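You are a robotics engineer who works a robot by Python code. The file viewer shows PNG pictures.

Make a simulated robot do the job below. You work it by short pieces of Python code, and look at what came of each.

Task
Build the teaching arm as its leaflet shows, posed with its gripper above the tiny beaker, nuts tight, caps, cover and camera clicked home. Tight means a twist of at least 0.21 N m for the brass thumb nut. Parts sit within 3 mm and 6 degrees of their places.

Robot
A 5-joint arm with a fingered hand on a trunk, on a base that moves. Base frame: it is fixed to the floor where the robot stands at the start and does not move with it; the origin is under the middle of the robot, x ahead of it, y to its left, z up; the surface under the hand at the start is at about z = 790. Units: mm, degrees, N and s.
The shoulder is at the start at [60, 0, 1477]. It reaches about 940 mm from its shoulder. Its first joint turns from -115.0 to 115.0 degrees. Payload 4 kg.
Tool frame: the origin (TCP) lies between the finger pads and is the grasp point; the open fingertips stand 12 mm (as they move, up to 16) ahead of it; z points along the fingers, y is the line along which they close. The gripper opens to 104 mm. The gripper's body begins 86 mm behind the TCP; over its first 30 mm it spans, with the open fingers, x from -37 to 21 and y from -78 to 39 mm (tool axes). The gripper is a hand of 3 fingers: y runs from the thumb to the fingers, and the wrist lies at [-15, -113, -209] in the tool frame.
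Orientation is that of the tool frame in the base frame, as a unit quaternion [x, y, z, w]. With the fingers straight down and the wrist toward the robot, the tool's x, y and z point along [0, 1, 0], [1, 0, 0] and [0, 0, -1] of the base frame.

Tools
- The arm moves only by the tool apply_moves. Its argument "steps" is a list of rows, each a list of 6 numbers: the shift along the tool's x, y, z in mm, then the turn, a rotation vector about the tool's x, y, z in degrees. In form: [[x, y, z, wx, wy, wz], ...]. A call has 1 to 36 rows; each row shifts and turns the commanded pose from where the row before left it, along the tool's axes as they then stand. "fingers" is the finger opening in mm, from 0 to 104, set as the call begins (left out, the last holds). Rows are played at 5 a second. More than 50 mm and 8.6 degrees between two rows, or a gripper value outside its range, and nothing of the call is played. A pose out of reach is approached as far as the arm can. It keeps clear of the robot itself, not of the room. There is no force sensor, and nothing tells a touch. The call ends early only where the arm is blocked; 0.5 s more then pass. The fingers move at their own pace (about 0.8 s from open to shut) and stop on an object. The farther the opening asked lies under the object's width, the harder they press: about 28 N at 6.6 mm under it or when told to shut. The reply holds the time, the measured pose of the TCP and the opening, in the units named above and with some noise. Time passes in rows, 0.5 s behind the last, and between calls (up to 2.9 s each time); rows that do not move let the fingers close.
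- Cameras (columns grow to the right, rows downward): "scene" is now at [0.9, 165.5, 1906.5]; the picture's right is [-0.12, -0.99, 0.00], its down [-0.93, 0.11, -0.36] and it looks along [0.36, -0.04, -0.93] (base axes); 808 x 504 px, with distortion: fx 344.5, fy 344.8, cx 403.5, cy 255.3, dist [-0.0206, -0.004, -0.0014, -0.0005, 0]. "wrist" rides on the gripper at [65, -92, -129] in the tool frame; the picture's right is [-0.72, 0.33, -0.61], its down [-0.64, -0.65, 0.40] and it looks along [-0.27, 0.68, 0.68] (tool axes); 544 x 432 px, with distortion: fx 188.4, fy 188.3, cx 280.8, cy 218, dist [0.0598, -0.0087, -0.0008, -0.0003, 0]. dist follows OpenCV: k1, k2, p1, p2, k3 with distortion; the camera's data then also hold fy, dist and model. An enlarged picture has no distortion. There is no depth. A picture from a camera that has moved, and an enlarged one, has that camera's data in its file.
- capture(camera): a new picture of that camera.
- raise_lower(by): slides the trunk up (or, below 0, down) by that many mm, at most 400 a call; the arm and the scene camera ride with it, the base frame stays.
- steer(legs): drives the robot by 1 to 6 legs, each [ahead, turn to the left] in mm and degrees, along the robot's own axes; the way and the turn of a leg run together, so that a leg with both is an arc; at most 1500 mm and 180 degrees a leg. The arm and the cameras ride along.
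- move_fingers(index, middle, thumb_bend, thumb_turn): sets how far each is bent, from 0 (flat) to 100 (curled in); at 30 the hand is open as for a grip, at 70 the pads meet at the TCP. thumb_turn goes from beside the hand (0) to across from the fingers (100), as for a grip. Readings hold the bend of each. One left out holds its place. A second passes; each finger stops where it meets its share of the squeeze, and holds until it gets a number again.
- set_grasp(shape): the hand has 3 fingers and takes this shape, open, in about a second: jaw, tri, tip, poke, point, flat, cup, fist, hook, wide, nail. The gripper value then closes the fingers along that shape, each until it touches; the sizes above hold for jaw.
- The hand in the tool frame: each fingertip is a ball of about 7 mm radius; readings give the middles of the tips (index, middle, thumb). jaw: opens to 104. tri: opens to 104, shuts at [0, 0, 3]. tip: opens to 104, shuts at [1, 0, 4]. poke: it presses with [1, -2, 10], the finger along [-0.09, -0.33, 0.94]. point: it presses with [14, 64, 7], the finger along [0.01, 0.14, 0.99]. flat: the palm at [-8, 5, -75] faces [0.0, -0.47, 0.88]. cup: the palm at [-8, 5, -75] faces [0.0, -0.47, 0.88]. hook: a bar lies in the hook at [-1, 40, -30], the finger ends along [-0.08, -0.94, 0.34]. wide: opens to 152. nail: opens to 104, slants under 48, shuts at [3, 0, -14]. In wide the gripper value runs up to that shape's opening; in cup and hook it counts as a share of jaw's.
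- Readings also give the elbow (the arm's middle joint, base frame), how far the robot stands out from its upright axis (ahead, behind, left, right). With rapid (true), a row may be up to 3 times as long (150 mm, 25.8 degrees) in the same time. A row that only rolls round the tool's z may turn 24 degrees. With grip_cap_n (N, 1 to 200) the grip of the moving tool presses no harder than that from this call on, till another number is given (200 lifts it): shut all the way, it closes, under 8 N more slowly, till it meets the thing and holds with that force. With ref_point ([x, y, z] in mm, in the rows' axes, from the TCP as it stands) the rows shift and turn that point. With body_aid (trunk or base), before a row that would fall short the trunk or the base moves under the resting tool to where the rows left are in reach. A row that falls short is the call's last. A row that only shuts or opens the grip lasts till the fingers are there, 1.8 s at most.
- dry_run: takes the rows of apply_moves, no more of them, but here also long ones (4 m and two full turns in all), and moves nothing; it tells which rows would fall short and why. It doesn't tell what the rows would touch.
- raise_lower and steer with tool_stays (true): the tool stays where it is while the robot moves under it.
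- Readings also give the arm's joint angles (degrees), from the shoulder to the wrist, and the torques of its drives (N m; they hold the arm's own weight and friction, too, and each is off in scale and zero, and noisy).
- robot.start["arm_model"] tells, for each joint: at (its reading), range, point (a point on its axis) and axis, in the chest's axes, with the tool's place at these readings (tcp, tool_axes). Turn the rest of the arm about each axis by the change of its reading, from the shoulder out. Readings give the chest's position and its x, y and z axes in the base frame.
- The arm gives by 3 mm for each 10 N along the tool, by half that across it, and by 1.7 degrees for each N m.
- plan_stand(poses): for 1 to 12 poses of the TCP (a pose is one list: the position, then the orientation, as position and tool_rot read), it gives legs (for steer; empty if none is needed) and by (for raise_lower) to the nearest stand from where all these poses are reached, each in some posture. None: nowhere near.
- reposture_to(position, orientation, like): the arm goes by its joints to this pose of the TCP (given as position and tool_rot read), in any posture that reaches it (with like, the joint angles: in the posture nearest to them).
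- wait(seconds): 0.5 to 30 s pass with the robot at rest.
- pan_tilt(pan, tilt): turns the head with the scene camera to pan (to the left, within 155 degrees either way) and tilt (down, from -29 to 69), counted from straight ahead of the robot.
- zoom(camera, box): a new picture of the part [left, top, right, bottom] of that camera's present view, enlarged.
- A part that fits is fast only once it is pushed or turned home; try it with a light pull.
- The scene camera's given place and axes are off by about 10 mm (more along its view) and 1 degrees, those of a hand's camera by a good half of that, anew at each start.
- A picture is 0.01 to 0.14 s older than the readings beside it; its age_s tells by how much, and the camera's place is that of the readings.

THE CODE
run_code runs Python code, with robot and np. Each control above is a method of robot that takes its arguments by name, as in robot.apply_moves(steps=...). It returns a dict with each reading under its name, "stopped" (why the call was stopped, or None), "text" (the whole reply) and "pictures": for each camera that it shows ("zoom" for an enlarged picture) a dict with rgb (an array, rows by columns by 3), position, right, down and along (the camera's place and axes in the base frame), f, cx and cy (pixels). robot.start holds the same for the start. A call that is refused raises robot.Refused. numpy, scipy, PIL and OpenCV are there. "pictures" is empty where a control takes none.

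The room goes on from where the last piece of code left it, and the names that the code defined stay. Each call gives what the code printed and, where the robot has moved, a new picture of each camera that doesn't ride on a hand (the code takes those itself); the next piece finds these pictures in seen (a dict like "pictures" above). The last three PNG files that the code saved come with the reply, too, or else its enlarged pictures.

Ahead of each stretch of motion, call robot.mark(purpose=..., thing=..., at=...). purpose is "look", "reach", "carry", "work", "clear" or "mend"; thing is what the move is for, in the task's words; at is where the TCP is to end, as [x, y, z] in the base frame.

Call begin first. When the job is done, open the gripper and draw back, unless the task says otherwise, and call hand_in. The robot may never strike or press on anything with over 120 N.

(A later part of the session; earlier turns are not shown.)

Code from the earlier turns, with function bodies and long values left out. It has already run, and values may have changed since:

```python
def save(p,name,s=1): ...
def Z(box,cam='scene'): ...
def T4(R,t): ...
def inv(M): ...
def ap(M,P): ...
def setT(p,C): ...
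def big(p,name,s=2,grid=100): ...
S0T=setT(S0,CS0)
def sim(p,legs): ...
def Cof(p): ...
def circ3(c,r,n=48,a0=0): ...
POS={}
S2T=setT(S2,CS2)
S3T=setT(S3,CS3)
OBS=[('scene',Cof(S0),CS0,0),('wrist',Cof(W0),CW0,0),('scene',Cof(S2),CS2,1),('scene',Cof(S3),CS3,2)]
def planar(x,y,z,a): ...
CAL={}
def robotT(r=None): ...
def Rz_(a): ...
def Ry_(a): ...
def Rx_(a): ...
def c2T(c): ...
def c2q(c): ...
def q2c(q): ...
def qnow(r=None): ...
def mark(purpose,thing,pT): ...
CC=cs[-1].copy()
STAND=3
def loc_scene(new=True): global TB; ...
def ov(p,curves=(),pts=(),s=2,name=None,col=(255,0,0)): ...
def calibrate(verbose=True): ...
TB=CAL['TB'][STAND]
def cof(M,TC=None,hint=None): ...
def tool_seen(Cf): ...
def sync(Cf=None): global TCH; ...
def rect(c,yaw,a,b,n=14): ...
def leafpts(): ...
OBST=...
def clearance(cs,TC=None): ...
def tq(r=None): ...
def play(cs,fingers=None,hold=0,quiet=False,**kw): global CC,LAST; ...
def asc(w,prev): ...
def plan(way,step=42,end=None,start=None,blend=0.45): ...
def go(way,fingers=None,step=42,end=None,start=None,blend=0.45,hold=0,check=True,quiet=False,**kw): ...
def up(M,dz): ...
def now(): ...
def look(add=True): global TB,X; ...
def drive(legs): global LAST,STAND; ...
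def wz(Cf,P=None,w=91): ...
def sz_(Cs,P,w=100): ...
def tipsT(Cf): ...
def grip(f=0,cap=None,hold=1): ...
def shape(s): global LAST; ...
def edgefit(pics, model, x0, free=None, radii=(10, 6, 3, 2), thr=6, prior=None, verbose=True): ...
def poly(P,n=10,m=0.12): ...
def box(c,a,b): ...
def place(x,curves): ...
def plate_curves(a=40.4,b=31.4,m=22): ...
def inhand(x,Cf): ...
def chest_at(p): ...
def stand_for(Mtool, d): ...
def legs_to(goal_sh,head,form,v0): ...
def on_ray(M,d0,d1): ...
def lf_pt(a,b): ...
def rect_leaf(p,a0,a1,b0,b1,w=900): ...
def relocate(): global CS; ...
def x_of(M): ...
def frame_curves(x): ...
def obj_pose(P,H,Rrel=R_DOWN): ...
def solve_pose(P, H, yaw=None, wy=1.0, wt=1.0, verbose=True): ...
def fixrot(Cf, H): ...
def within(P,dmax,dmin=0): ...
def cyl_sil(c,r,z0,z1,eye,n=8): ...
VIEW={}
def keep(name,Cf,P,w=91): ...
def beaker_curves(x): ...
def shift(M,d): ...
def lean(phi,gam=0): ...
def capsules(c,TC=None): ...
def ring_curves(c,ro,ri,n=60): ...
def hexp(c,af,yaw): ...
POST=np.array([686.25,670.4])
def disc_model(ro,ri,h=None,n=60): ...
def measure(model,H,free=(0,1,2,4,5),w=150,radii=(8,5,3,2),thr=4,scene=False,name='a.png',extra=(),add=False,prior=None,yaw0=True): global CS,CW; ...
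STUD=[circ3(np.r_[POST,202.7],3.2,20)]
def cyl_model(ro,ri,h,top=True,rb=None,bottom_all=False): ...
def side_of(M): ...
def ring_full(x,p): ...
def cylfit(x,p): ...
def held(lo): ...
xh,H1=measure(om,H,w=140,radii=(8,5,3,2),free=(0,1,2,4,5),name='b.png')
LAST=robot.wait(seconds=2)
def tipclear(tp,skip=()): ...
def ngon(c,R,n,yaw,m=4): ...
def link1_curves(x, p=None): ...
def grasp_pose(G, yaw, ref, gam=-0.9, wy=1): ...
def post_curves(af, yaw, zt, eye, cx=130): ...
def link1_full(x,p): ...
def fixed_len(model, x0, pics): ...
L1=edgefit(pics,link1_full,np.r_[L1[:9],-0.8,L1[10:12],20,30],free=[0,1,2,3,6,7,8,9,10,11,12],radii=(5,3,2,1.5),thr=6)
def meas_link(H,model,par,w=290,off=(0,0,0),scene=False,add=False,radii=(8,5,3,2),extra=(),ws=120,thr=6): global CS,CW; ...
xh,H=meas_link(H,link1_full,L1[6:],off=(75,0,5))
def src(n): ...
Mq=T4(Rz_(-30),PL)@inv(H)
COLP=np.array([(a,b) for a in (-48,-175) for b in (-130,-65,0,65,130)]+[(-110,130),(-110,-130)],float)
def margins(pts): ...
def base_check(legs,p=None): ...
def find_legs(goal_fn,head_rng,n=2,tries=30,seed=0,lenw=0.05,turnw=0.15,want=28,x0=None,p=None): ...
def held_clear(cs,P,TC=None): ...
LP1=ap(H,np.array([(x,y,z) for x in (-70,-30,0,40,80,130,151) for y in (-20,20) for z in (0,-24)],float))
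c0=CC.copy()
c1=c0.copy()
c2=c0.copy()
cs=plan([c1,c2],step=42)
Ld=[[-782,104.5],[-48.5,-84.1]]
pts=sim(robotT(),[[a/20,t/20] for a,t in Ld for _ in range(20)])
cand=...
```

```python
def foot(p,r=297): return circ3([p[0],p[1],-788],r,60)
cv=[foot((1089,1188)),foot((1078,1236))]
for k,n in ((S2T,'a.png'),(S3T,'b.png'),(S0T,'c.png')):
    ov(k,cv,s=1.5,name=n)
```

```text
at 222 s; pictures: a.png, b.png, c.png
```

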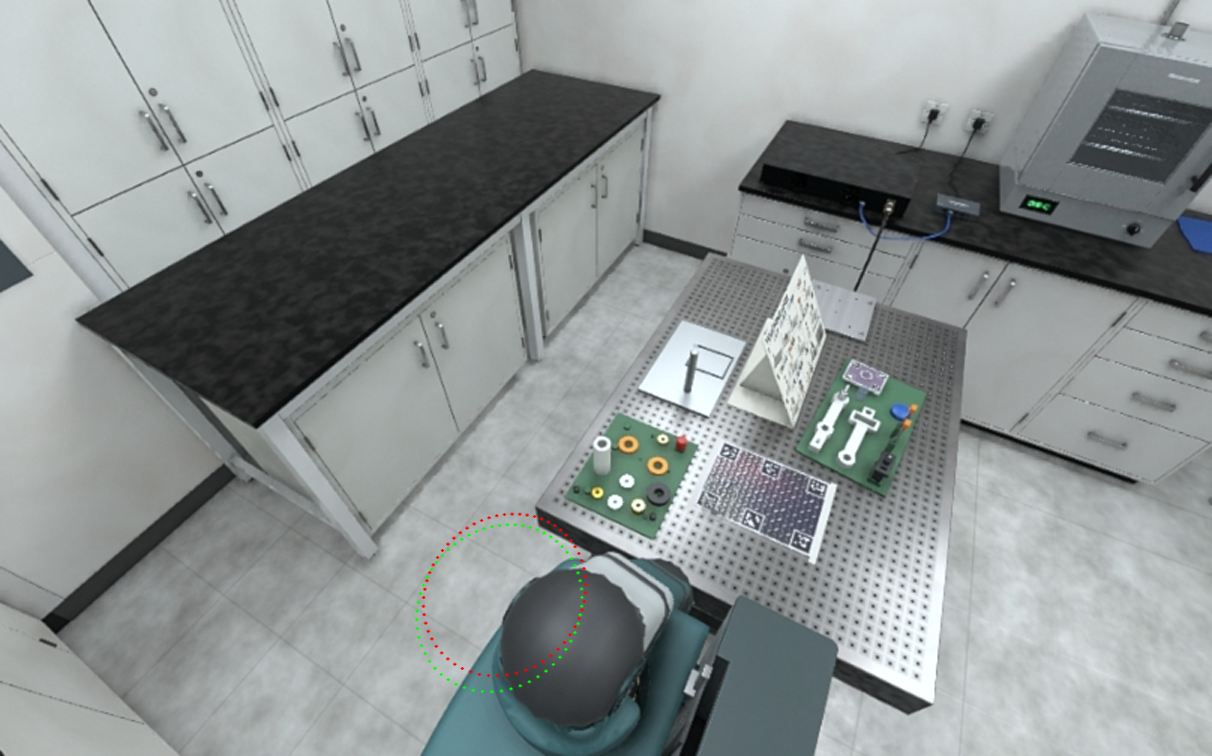

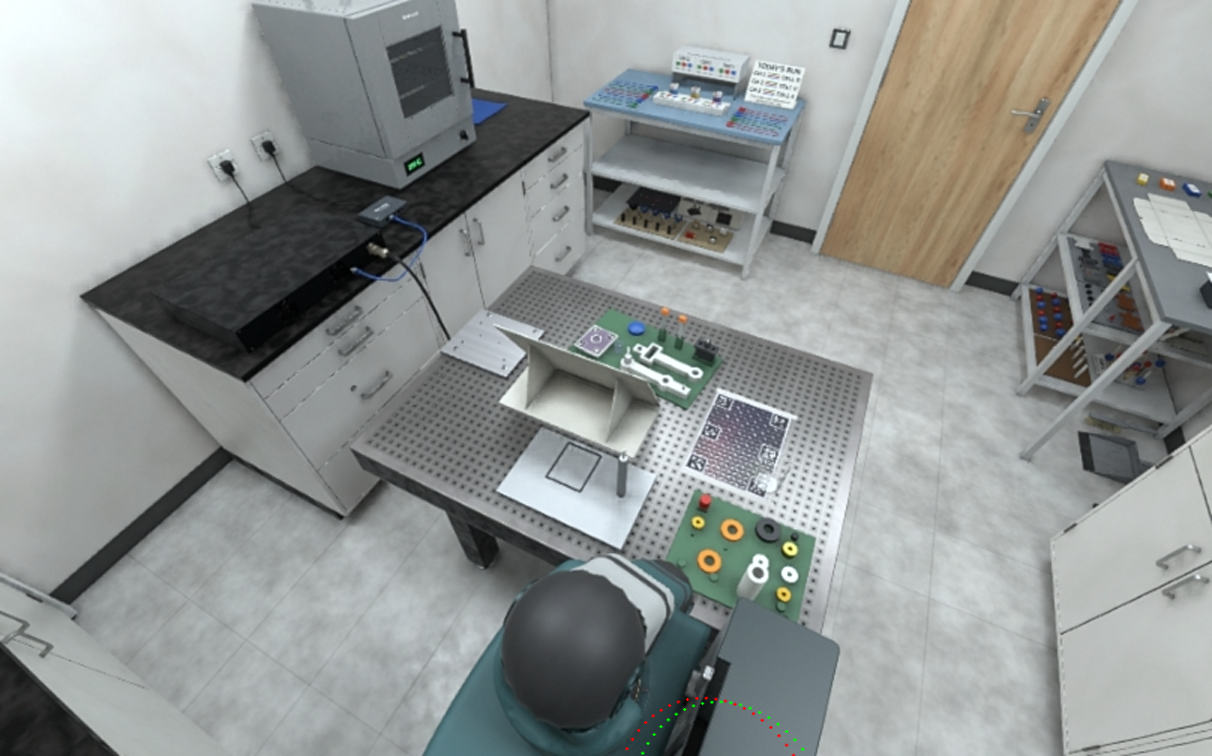

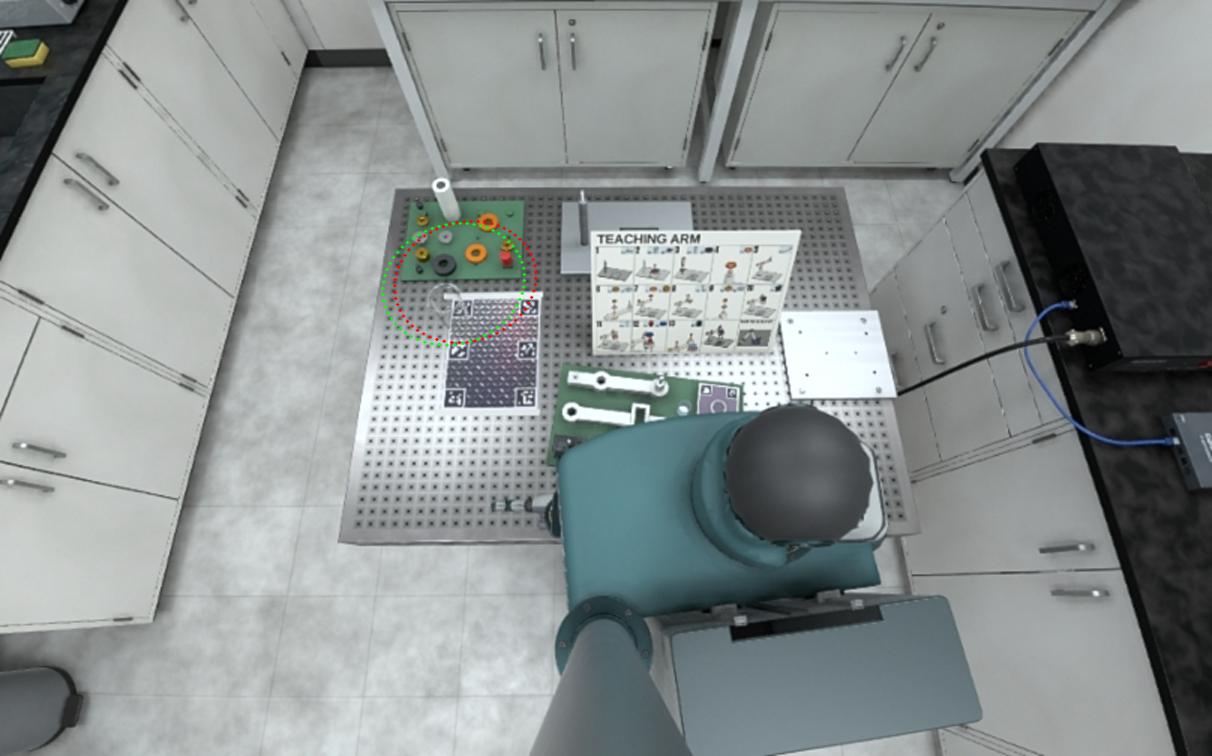

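```python
print(robot.start['stands out'], robot.start.keys())
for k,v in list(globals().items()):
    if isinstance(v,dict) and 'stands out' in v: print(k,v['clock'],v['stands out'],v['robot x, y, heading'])
S=robot.capture(camera='scene')['pictures']['scene']; CS=TB@Cof(S)@CAL['scene']; ST=setT(S,CS)
p=robotT(); ov(ST,[foot(p),foot(p,326),np.vstack(poly(box((743.5,997.5,-788),87,95)))],s=1.5,name='a.png')
t=Z([330,250,610,504]); save(t,'b.png')
```

```text
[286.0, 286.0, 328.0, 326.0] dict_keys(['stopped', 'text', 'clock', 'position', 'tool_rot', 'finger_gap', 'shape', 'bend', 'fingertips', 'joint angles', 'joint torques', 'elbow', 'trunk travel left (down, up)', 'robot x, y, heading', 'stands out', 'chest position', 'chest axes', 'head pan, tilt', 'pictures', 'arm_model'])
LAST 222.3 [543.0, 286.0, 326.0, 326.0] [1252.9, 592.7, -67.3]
at 222 s; pictures: a.png, b.png
```

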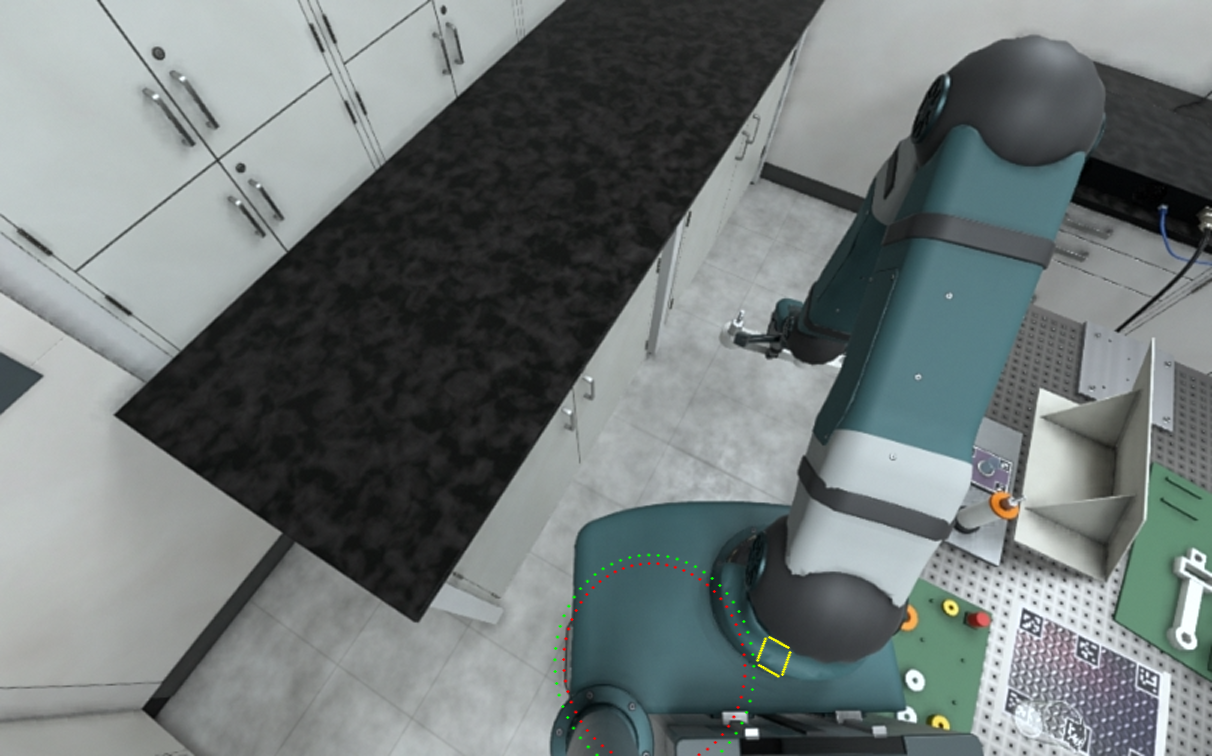

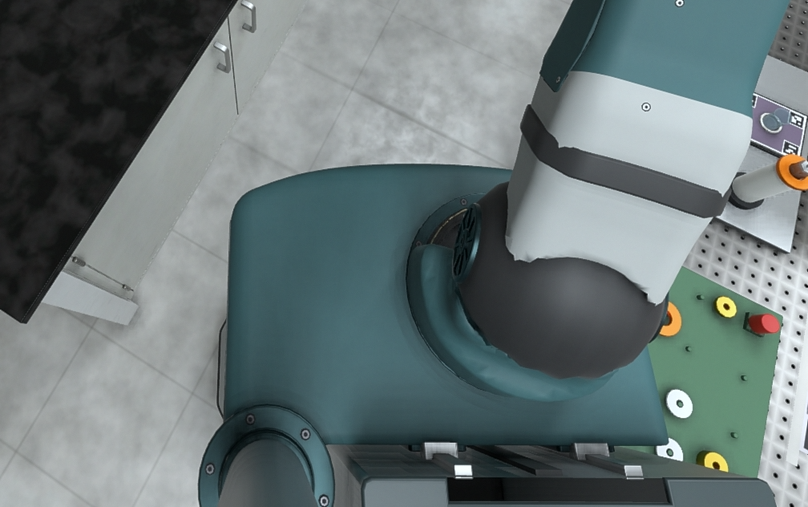

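```python
LEGP=np.array([(x,y) for y0,y1 in ((100,192),(950,1045)) for x,y in ((787,y0),(787,y1),(787,(y0+y1)/2),(700,y0),(700,y1))],float)
def margins(pts):
    x,y,h=pts.T; h=np.radians(h); c,s=np.cos(h),np.sin(h)
    dx=LEGP[:,0][:,None]-x; dy=LEGP[:,1][:,None]-y; a=dx*c+dy*s; b=-dx*s+dy*c
    lg=np.minimum(np.hypot(a,b)-288,np.hypot(np.maximum(0,abs(a)-100),np.maximum(0,abs(b)-326))+np.minimum(0,np.maximum(abs(a)-100,abs(b)-326))).min(0)
    cx=np.array([x+a*c-b*s for a,b in COLP]); cy=np.array([y+a*s+b*c for a,b in COLP])
    dx=cx-876; dy=np.maximum(cy-1181,-38-cy); dc=np.where((dx>0)&(dy>0),np.hypot(dx,dy),np.maximum(dx,dy))
    return lg,dc.min(0),np.minimum(1612-x-np.maximum(288,100*abs(c)+326*abs(s)),1568-cx.max(0))
print(base_check([[0,0]]))
for L in ([[-123,0]],):
    e=base_check(L); TC=chest_at(e[1]); print(L,e, cof(Mq,TC), c2q(cof(Mq,TC)))
for n,rg,w in ((2,(205,250),12),(3,(205,245),14)):
    L=find_legs(on_ray(Mq,440,530),rg,n=n,tries=15,want=w)
    e=base_check(L)[1]; TC=chest_at(e); print(e, cof(Mq,TC), c2q(cof(Mq,TC)))
    print(margins(sim(robotT(),[[a/10,t/10] for a,t in L for _ in range(10)]))[0].round())
```

```text
({'leg': 8, 'column': 63, 'bench': 189}, array([1089.4 , 1188.55,  -61.39]))
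[[-123, 0]] ({'leg': 8, 'column': 61, 'bench': 191}, array([1030.5 , 1296.54,  -61.39])) [ -57.81  567.15 -319.73  142.07   -0.12] [57.81 91.48 54.63 -4.03 -0.12]
legs [[-109.6, -16.7], [54.2, -31.8]] ({'leg': 2, 'column': 66, 'bench': 190}, array([1047.83, 1237.65, -109.95])) miss [-0.04  0.  ]
[1047.83 1237.65 -109.95] [  -9.56  496.95 -319.73  142.07   -0.36] [  9.56  83.5   76.66 -18.09  -0.36]
[ 8.  8.  7.  6.  3.  5. 26. 46. 66. 73. 70. 67. 64. 61. 57. 53. 49. 45. 41. 36.]
legs [[-108.4, -72.1], [18.3, 4.7], [20.3, 3.6]] ({'leg': 0, 'column': 72, 'bench': 187}, array([1078.29, 1259.09, -125.2 ])) miss [-0.01  0.02]
[1078.29 1259.09 -125.2 ] [   5.68  530.07 -319.73  142.07   -0.37] [ -5.68  86.62  67.39 -11.93  -0.37]
[  7.  -0.  38.  58.  64.  72.  81.  90. 100. 111. 109. 107. 106. 104. 102. 100.  98.  97.  95.  93.  91.  89.  87.  85.  83.  81.  79.  77.  75.  73.]
at 222 s; pictures: none, as the robot has not moved
```

```python
p1=sim(robotT(),[[-130,0]])[-1]
L=find_legs(on_ray(Mq,440,520),(215,250),n=1,tries=8,want=15,p=p1)
Ld=[[-130,0]]+L.tolist(); e=base_check(Ld)[1]; TC=chest_at(e); print(e, cof(Mq,TC), c2q(cof(Mq,TC)))
print(margins(sim(robotT(),[[a/10,t/10] for a,t in Ld for _ in range(10)]))[0].round())
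print(CC, q2c(qnow()))
```

```text
legs [[91.0, -48.2]] ({'leg': 12, 'column': 104, 'bench': 234}, array([1034.05, 1214.66, -109.64])) miss [-0.37  0.  ]
[1034.05 1214.66 -109.64] [  -9.83  470.21 -319.73  142.07   -0.33] [  9.83  81.57  83.24 -22.74  -0.33]
[ 8.  8.  8.  8.  8.  8.  8.  8.  8. 14. 30. 48. 53. 49. 44. 38. 32. 26. 19. 12.]
[ -18.    330.   -125.31  142.1    -0.11] [ -17.6   329.62 -126.16  142.2     0.2 ]
at 222 s; pictures: none, as the robot has not moved
```

```python
for hh in (230,238,245):
    L=find_legs(on_ray(Mq,440,560),(hh-1,hh+1),n=1,tries=4,want=15,p=p1)
    Ld=[[-130,0]]+L.tolist(); e=base_check(Ld)[1]; TC=chest_at(e); print(e, cof(Mq,TC), c2q(cof(Mq,TC)))
    print(margins(sim(robotT(),[[a/10,t/10] for a,t in Ld for _ in range(10)]))[0].round())
```

```text
legs [[127.1, -61.0]] ({'leg': -15, 'column': 104, 'bench': 233}, array([1023.17, 1181.52, -122.37])) miss [-6.79  1.44]
[1023.17 1181.52 -122.37] [   3.75  435.25 -319.73  142.08    0.34] [ -3.75  79.66  90.96 -28.55   0.34]
[  8.   8.   8.   8.   8.   8.   8.   8.   8.  14.  33.  54.  48.  41.  34.  25.  16.   6.  -4. -15.]
legs [[114.9, -56.4]] ({'leg': -6, 'column': 104, 'bench': 234}, array([1027.9 , 1192.36, -117.83])) miss [-3.26  0.  ]
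[1027.9  1192.36 -117.83] [  -1.27  446.92 -319.73  142.07   -0.04] [  1.27  80.23  88.48 -26.63  -0.04]
[ 8.  8.  8.  8.  8.  8.  8.  8.  8. 14. 32. 52. 50. 44. 37. 30. 22. 13.  4. -6.]
legs [[100.6, -51.6]] ({'leg': 5, 'column': 104, 'bench': 234}, array([1031.96, 1205.52, -112.95])) miss [-1.12  0.  ]
[1031.96 1205.52 -112.95] [  -6.43  460.73 -319.73  142.07   -0.26] [  6.43  80.99  85.42 -24.34  -0.26]
[ 8.  8.  8.  8.  8.  8.  8.  8.  8. 14. 31. 49. 52. 47. 41. 35. 28. 21. 13.  5.]
at 222 s; pictures: none, as the robot has not moved
```

```python
mark('carry','upper arm link',Mq[:3,3])
drive([[-123,0]]); held(15)
S,CS=loc_scene(); OBS.append(('scene',Cof(S),CS,STAND)); calibrate(False); TB=CAL['TB'][STAND]; sync(); print(robotT())
M=solve_pose(np.r_[POST,172+70],H,-30,wy=0.3)
print(cof(M),c2q(cof(M)))
cs=plan([up(M,60),M]); print(len(cs),clearance(cs),held_clear(cs,LP1))
```

```text
t 224.3 stopped in leg 1: the robot was blocked (the scanner: something stands in the base's way); the commanded pose is now the measured one {'stopped in leg 1': "the robot was blocked (the scanner: something stands in the base's way); the commanded pose is now the measured one"} [1088.95 1189.01  -61.39]
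grid 260 of 814 rms mm 0.19
shift [0.2  0.29] score 0.75 {'near': (0, 0), 'far': (0, 0), 'right': (12, 0), 'left': (0, 0)}
[1088.88 1189.05  -61.38]
part [686.25 670.4  242.   -37.88   0.01   0.96] hand tilt [-1.19 -0.9 ]
[ -67.25  516.72 -249.88  142.08   -1.93] [ 67.25  73.95  81.71 -13.58  -1.93]
16 {'post': (90, 'palm')} {'leaflet': 101, 'post': 30, 'bigbeaker': 295, 'pins': 494, 'beaker': 179}
at 224 s; pictures: scene, 939_zoom.png, 940_zoom.png, 941_zoom.png
```

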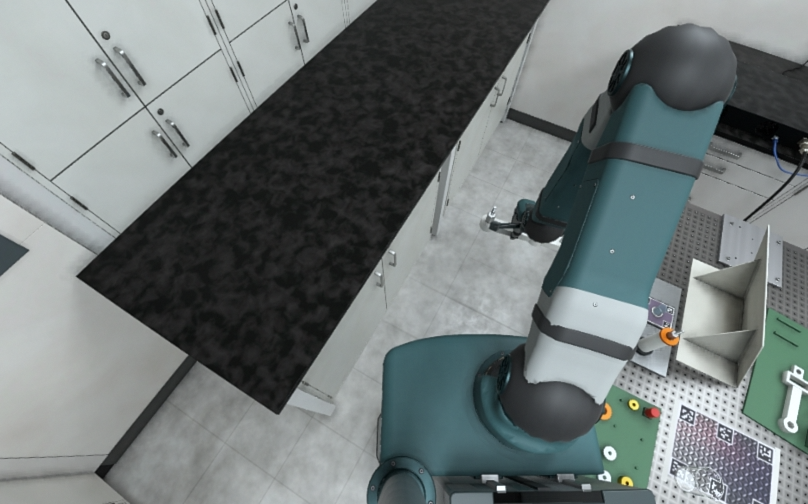

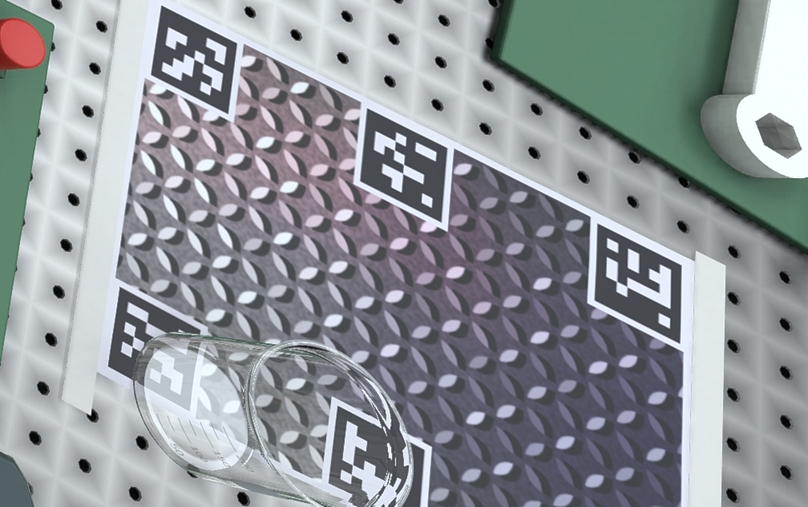

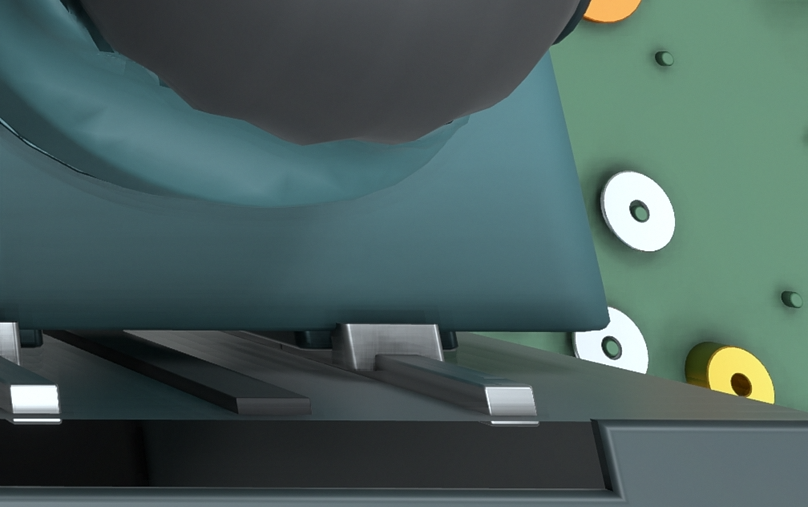

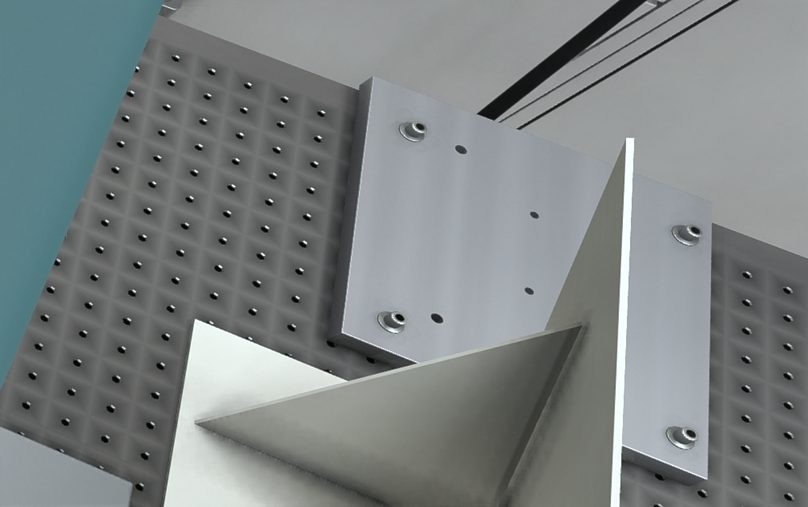

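```python
t=Z([385,390,425,470]); tT=setT(t,CS); save(t,'a.png'); print(t['rgb'].shape)
p=robotT(); RB=planar(p[0],p[1],0,np.radians(p[2]))
for k in ('S1','S4'): big(globals()[k],'b.png' if k=='S1' else 'c.png',s=1.5)
```

```text
(507, 808, 3)
at 224 s; pictures: a.png, b.png, c.png
```

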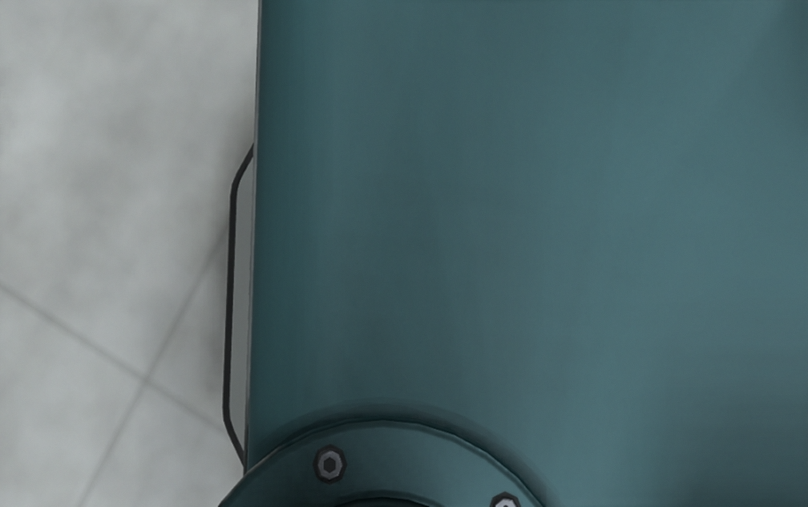

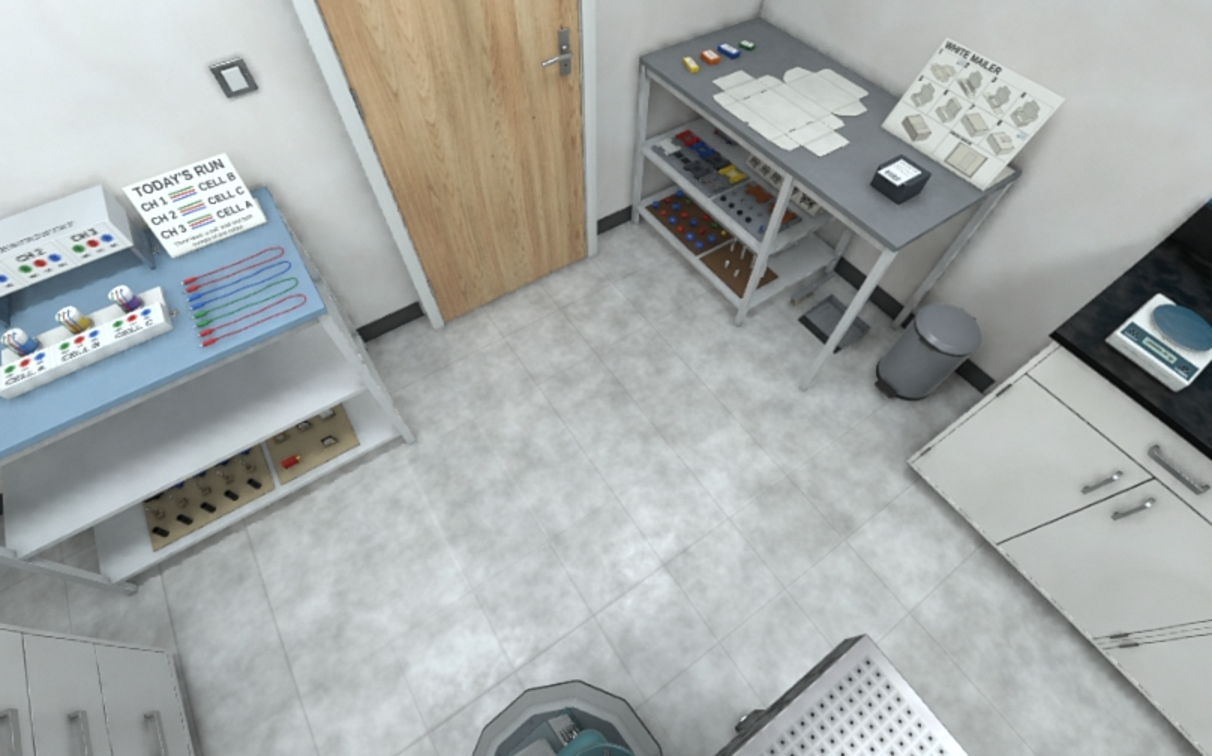

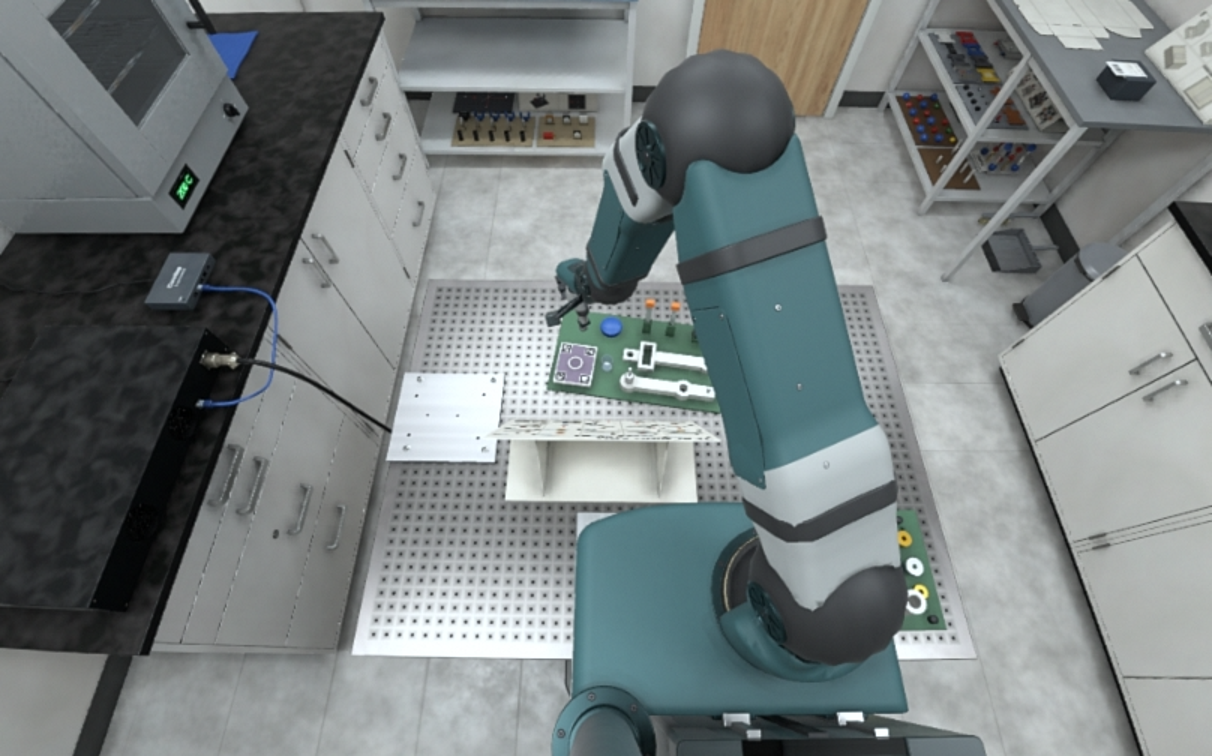

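```python
def margins(pts):
    x,y,h=pts.T; h=np.radians(h); c,s=np.cos(h),np.sin(h)
    lg=np.minimum(*[np.hypot(np.maximum(0,np.maximum(700-x,x-787)),np.maximum(0,np.maximum(y0-y,y-y1))) for y0,y1 in ((100,192),(950,1045))])-335
    cx=np.array([x+a*c-b*s for a,b in COLP]); cy=np.array([y+a*s+b*c for a,b in COLP])
    dx=cx-876; dy=np.maximum(cy-1181,-38-cy); dc=np.where((dx>0)&(dy>0),np.hypot(dx,dy),np.maximum(dx,dy))
    return lg,dc.min(0),np.minimum(1612-x-335,1568-cx.max(0))
for f in ([[60,0]],[[70,10]],[[80,20]]):
    p1=sim(robotT(),f)[-1]
    for n in (1,2):
        L=find_legs(on_ray(Mq,440,545),(185,245),n=n,tries=8,want=18,p=p1)
        Ld=f+L.tolist(); e=base_check(Ld)[1]; TC=chest_at(e); print('  ',cof(Mq,TC))
        print('  ',margins(sim(robotT(),[[a/6,t/6] for a,t in Ld for _ in range(6)]))[0].round())
```

```text
legs [[-192.6, -51.4]] ({'leg': 5, 'column': 72, 'bench': 164}, array([1108.2 , 1322.29, -112.81])) miss [ 7.83 16.48]
   [  -7.45  599.98 -319.13  142.08   -0.96]
   [ 0.  1.  2.  4.  6.  8.  5.  9. 21. 39. 62. 89.]
legs [[-139.8, -80.8], [51.6, -14.1]] ({'leg': 6, 'column': 75, 'bench': 133}, array([1099.68, 1235.86, -156.34])) miss [0.03 0.  ]
   [  36.82  532.08 -319.13  142.07   -0.37]
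   [ 0.  1.  2.  4.  6.  8.  6. 11. 23. 40. 60. 83. 74. 66. 57. 48. 40. 31.]
legs [[-196.0, -61.9]] ({'leg': 5, 'column': 45, 'bench': 155}, array([1102.73, 1315.81, -113.31])) miss [ 5.75 13.96]
   [  -6.77  591.56 -319.13  142.07   -0.81]
   [ 0.  2.  5.  8. 12. 16.  7.  6. 14. 31. 53. 81.]
legs [[-101.9, -85.0], [38.5, -38.7]] ({'leg': 11, 'column': 49, 'bench': 143}, array([1099.45, 1207.88, -175.01])) miss [0.14 0.  ]
   [  55.47  521.65 -319.13  142.07   -0.38]
   [ 0.  2.  5.  8. 12. 16. 12. 12. 17. 27. 40. 55. 49. 42. 36. 30. 23. 17.]
legs [[-200.3, -72.3]] ({'leg': 5, 'column': 36, 'bench': 146}, array([1098.16, 1309.72, -113.7 ])) miss [ 4.36 11.68]
   [  -6.25  583.96 -319.13  142.07   -0.7 ]
   [ 1.  4.  7. 13. 19. 26. 11.  5. 10. 24. 46. 74.]
legs [[-107.3, -82.1], [31.8, -50.7]] ({'leg': 14, 'column': 43, 'bench': 142}, array([1099.22, 1208.44, -174.18])) miss [0.15 0.  ]
   [  54.65  521.32 -319.13  142.07   -0.38]
   [ 1.  4.  7. 13. 19. 26. 18. 14. 16. 23. 34. 48. 43. 38. 33. 28. 22. 17.]
at 224 s; pictures: none, as the robot has not moved
```

```python
p1=sim(robotT(),[[65,0]])[-1]
L=find_legs(on_ray(Mq,440,535),(205,225),n=2,tries=8,want=22,p=p1,x0=[[-140,-80],[50,-10]])
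Ld=[[65,0]]+L.tolist()
pts=sim(robotT(),[[a/10,t/10] for a,t in Ld for _ in range(10)]); print(margins(pts)[0].round())
print(min(min(held_clear([CC],LP1,chest_at(p)).values()) for p in pts), [clearance([CC],chest_at(p)) for p in pts[::4]])
mark('mend','upper arm link',Mq[:3,3])
drive(Ld); held(15)
```

```text
legs [[-161.3, -91.8], [69.4, -1.8]] ({'leg': 7, 'column': 77, 'bench': 114}, array([1100.58, 1239.76, -155.01])) miss [0.02 0.03]
[ -0.   0.   1.   2.   3.   4.   5.   6.   8.   9.   7.   8.  12.  20.  30.  42.  56.  71.  87. 103.  96.  89.  82.  76.  69.  62.  55.  48.  41.  34.]
205 [{}, {}, {}, {}, {}, {}, {}, {}]
t 230.4 None {} [1102.02 1238.06 -154.58]
at 230 s; pictures: scene
```

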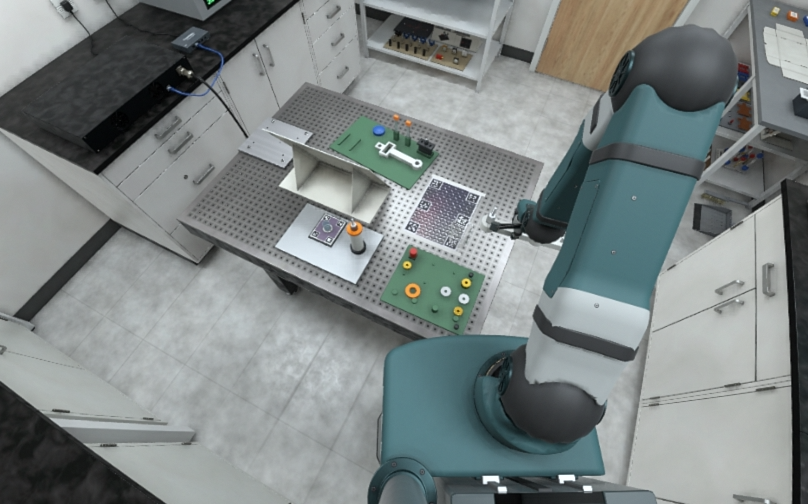

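```python
W,CW=relocate()
p=sz_(CS,np.r_[POST,165],60); VIEW.setdefault('post',[]).append(p)
ov(p,poly(hexp(np.r_[POST,169],20,0))+STUD,s=1.5,name='c.png')
for k in ('washA','nutA','ringA','cam'): VIEW.setdefault('S_'+k,[]).append(sz_(CS,POS[k],60))
x,H1=meas_link(H,link1_full,L1[6:],off=(75,0,5),scene=True)
print(x_of(H),x_of(H1))
```

```text
grid 1186 of 2400 rms mm 0.23
shift [1.62 0.49] score 1.04 {'near': (70, 0), 'far': (40, 0), 'right': (32, 0), 'left': (27, 0)}
grid 278 of 390 rms mm 0.36
shift [-2.73 -0.43] score 1.51 cam moved by [ 1.06 -0.54  0.34] [ 0.02  0.18 -0.1 ] span [  0.  431.8] [ 762. 1143.]
sync shift [ 0.96 -3.25 -1.8 ] rot [-0.06 -0.05  0.16]
robot [1104.6  1238.35 -154.6 ] res [[ 0.    0.03  0.02 -0.85  0.59  0.28]
 [-0.06 -0.16 -0.05 -0.02  0.13  0.36]]
grid 290 of 391 rms mm 0.37
shift [-3.26 -0.25] score 1.53 cam moved by [ 0.19 -0.14  0.3 ] [ 0.03  0.17 -0.06] span [  0.  431.8] [ 762. 1143.]
sync shift [ 0.94 -3.28 -1.82] rot [-0.05 -0.05  0.16]
grid 1186 of 2417 rms mm 0.24
shift [-0.62 -0.14] score 1.04 {'near': (70, 0), 'far': (39, 0), 'right': (32, 0), 'left': (27, 0)}
Traceback (most recent call last):
  File "code109", line 6, in <module>
    x,H1=meas_link(H,link1_full,L1[6:],off=(75,0,5),scene=True)
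         ~~~~~~~~~^^^^^^^^^^^^^^^^^^^^^^^^^^^^^^^^^^^^^^^^^^^^^
  File "code88", line 33, in meas_link
    x=edgefit(pics,model,x0,free=range(6),radii=radii,thr=thr,verbose=False); print('part',x[:6])
  File "code35", line 23, in edgefit
    sol=least_squares(f,x[free],loss='cauchy',f_scale=max(0.5,R/5)); x[free]=sol.x
  File "code35", line 20, in f
    for p,(E,N,ok) in zip(pics,data): out.append((((proj(p,np.vstack(mod(xx,p)))-E)*N).sum(1))[ok])
                                                    ~~~~~~~~~~~~~~~~~~~~~~~~~~~~^~
ValueError: operands could not be broadcast together with shapes (250,2) (249,2)
at 230 s; pictures: c.png
```

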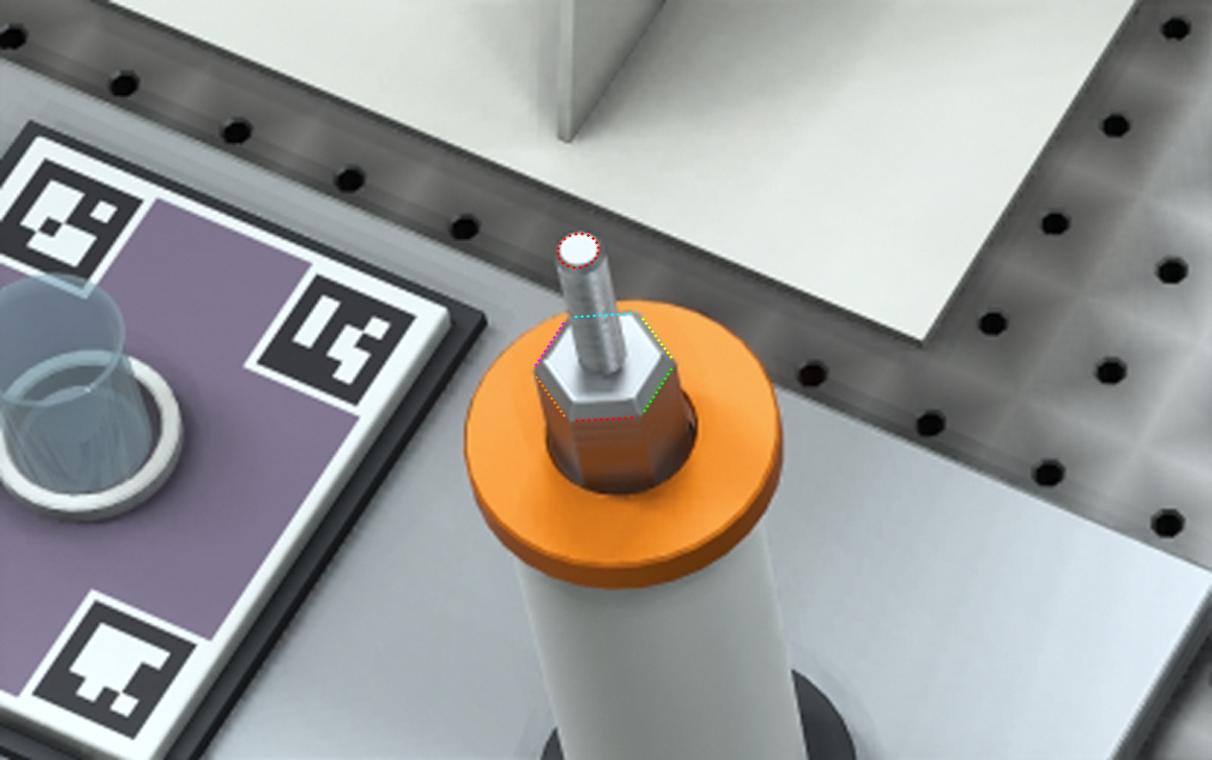

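```python
def frozen(model,x0):
    # keep the choice of visible edges fixed at the first guess: move the camera with the part
    cache={}
    def m(x,p):
        k=id(p)
        if k not in cache: 
            T0=inv(T4(Rz_(x0[3])@Rx_(x0[4])@Ry_(x0[5]),x0[:3])); cache[k]=[ap(T0,c) for c in model(x0,p)]
        return place(x[:6],cache[k])
    return m
def meas_link(H,model,par,w=290,off=(0,0,0),scene=False,add=False,radii=(8,5,3,2),extra=(),ws=100,thr=6,quiet=True):
    global CS,CW,PICS
    W,CW=look(add); x0=np.r_[x_of(tool_seen(CW)@H),par]; c=place(x0[:6],[off])[0]; pics=[wz(CW,c,w)]
    if scene: CS=loc_scene()[1]; pics.append(sz_(CS,c,ws))
    x=edgefit(pics,frozen(model,x0),x0,free=range(6),radii=radii,thr=thr,verbose=False)
    m=frozen(model,x.copy()); x=edgefit(pics,m,x,free=range(6),radii=(2,),thr=thr,verbose=False); print('part',x[:6])
    ov(pics[0],m(x,pics[0])+list(extra),name='a.png')
    if scene: ov(pics[1],m(x,pics[1])+list(extra),s=1.5,name='b.png')
    PICS=pics
    return x,inhand(x,CW)
x,H1=meas_link(H,link1_full,L1[6:],off=(75,0,5),scene=True)
print(x_of(H),x_of(H1))
M=solve_pose(np.r_[POST,202.7+24+12],H1,-30,wy=0.5)
print(cof(M),c2q(cof(M)))
cs=plan([up(M,70),M]); print(len(cs),clearance(cs),held_clear(cs,LP1))
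```

```text
grid 291 of 394 rms mm 0.37
shift [-3.31 -0.28] score 1.52 cam moved by [ 0.2  -0.15  0.31] [ 0.03  0.17 -0.06] span [  0.  431.8] [ 762. 1143.]
sync shift [ 0.95 -3.29 -1.81] rot [-0.05 -0.05  0.16]
grid 1186 of 2423 rms mm 0.24
shift [-0.64 -0.12] score 1.04 {'near': (70, 0), 'far': (39, 0), 'right': (32, 0), 'left': (27, 0)}
part [ 602.44 1196.8   362.55  -82.54    0.15   -1.05]
[ -60.06   -1.29   -9.2  -179.23   -0.93  179.79] [ -60.39   -0.09   -8.46 -179.82   -1.01  178.94]
part [686.25 670.4  238.7  -29.23  -0.    -0.26] hand tilt [-0.8  -1.01]
[  34.54  531.57 -250.04  141.98   -1.29] [-34.54  75.39  77.73 -11.13  -1.29]
17 {'post': (88, 'palm')} {'leaflet': 94, 'post': 27, 'bigbeaker': 210, 'pins': 487, 'beaker': 183}
at 230 s; pictures: a.png, b.png
```

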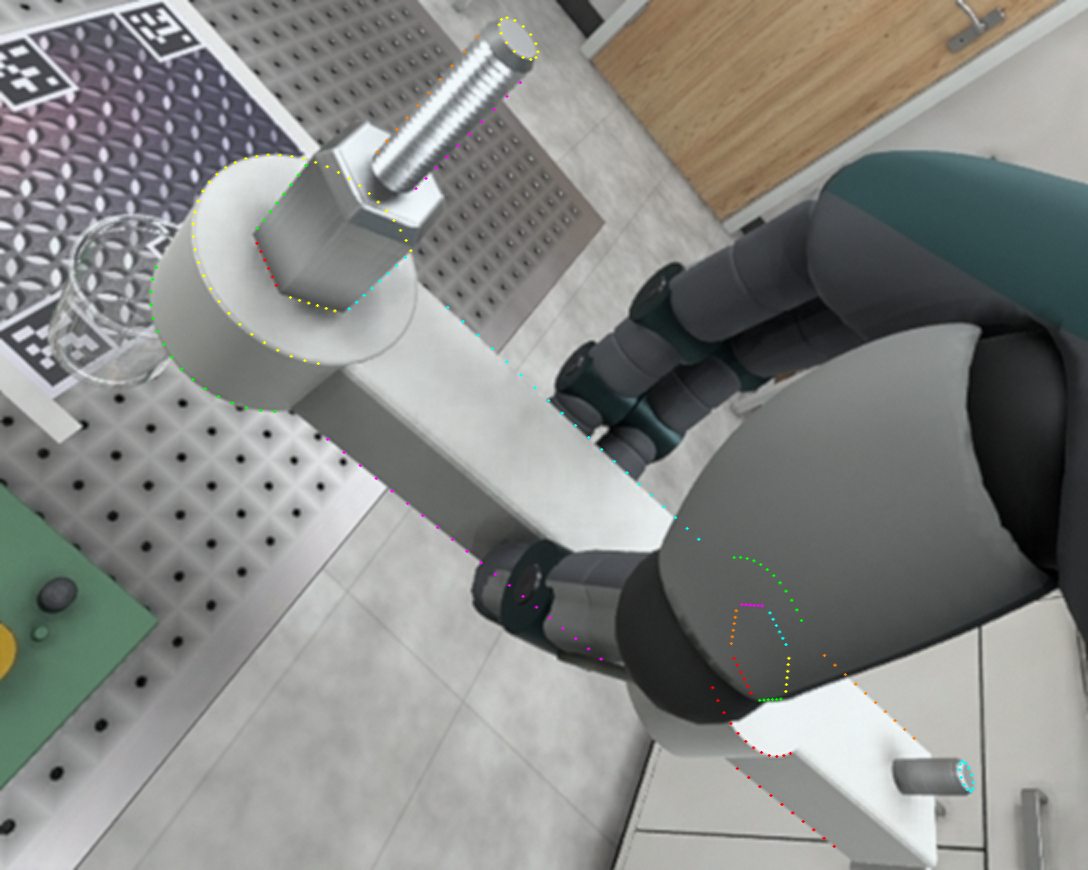

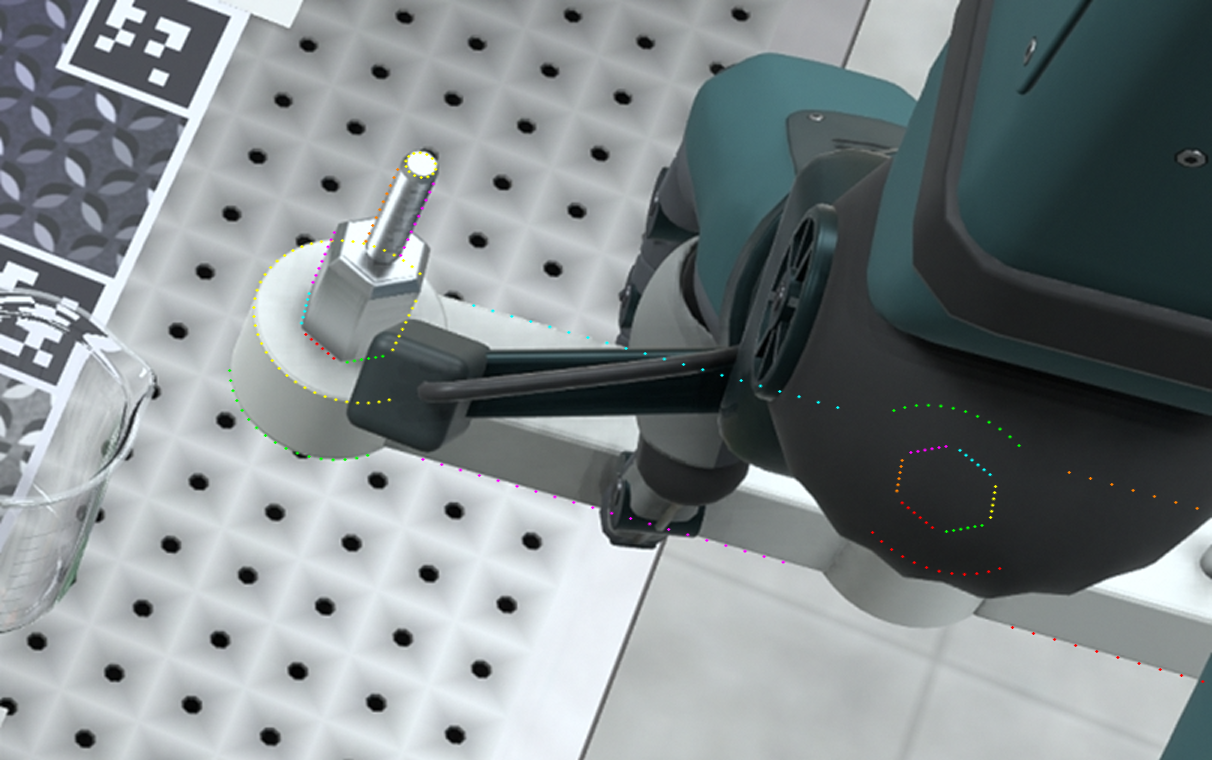

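```python
H=H1
mark('carry','upper arm link',up(M,-66)[:3,3])
go([up(M,70),M],step=38,end=10,hold=1); held(15)
x,H1=meas_link(H,link1_full,L1[6:],off=(75,0,5),scene=True,add=True,extra=STUD)
print(x_of(H1), tq())
```

```text
clear {'post': (88, 'palm')}
t 234.2 rows 18 gap 21.0 dq [-0.26  0.31 -0.43  0.33  0.39] tq [ -1.08 -15.78  -4.93  -1.01   0.16] tips [[5.9, 17.2, 2.9], [-11.3, 17.9, 2.8], [-0.5, -18.4, 2.6]]
grid 252 of 346 rms mm 0.28
shift [0.1  0.28] score 1.51 cam moved by [-0.35 -0.57 -1.28] [-0.04  0.03  0.04] span [304.8   0. ] [838.2 812.8]
sync shift [ 2.14 -1.75 -3.24] rot [ 0.07 -0.11  0.1 ]
grid 1078 of 1716 rms mm 0.24
shift [-0.57 -0.09] score 1.33 {'near': (70, 0), 'far': (39, 0), 'right': (31, 0), 'left': (22, 0)}
part [686.16 670.44 236.72 -29.03   0.18  -0.81]
[ -60.68    0.08   -7.85 -179.91   -1.07  178.45] [ -1.08 -15.78  -4.93  -1.01   0.16]
at 234 s; pictures: scene, a.png, b.png
```

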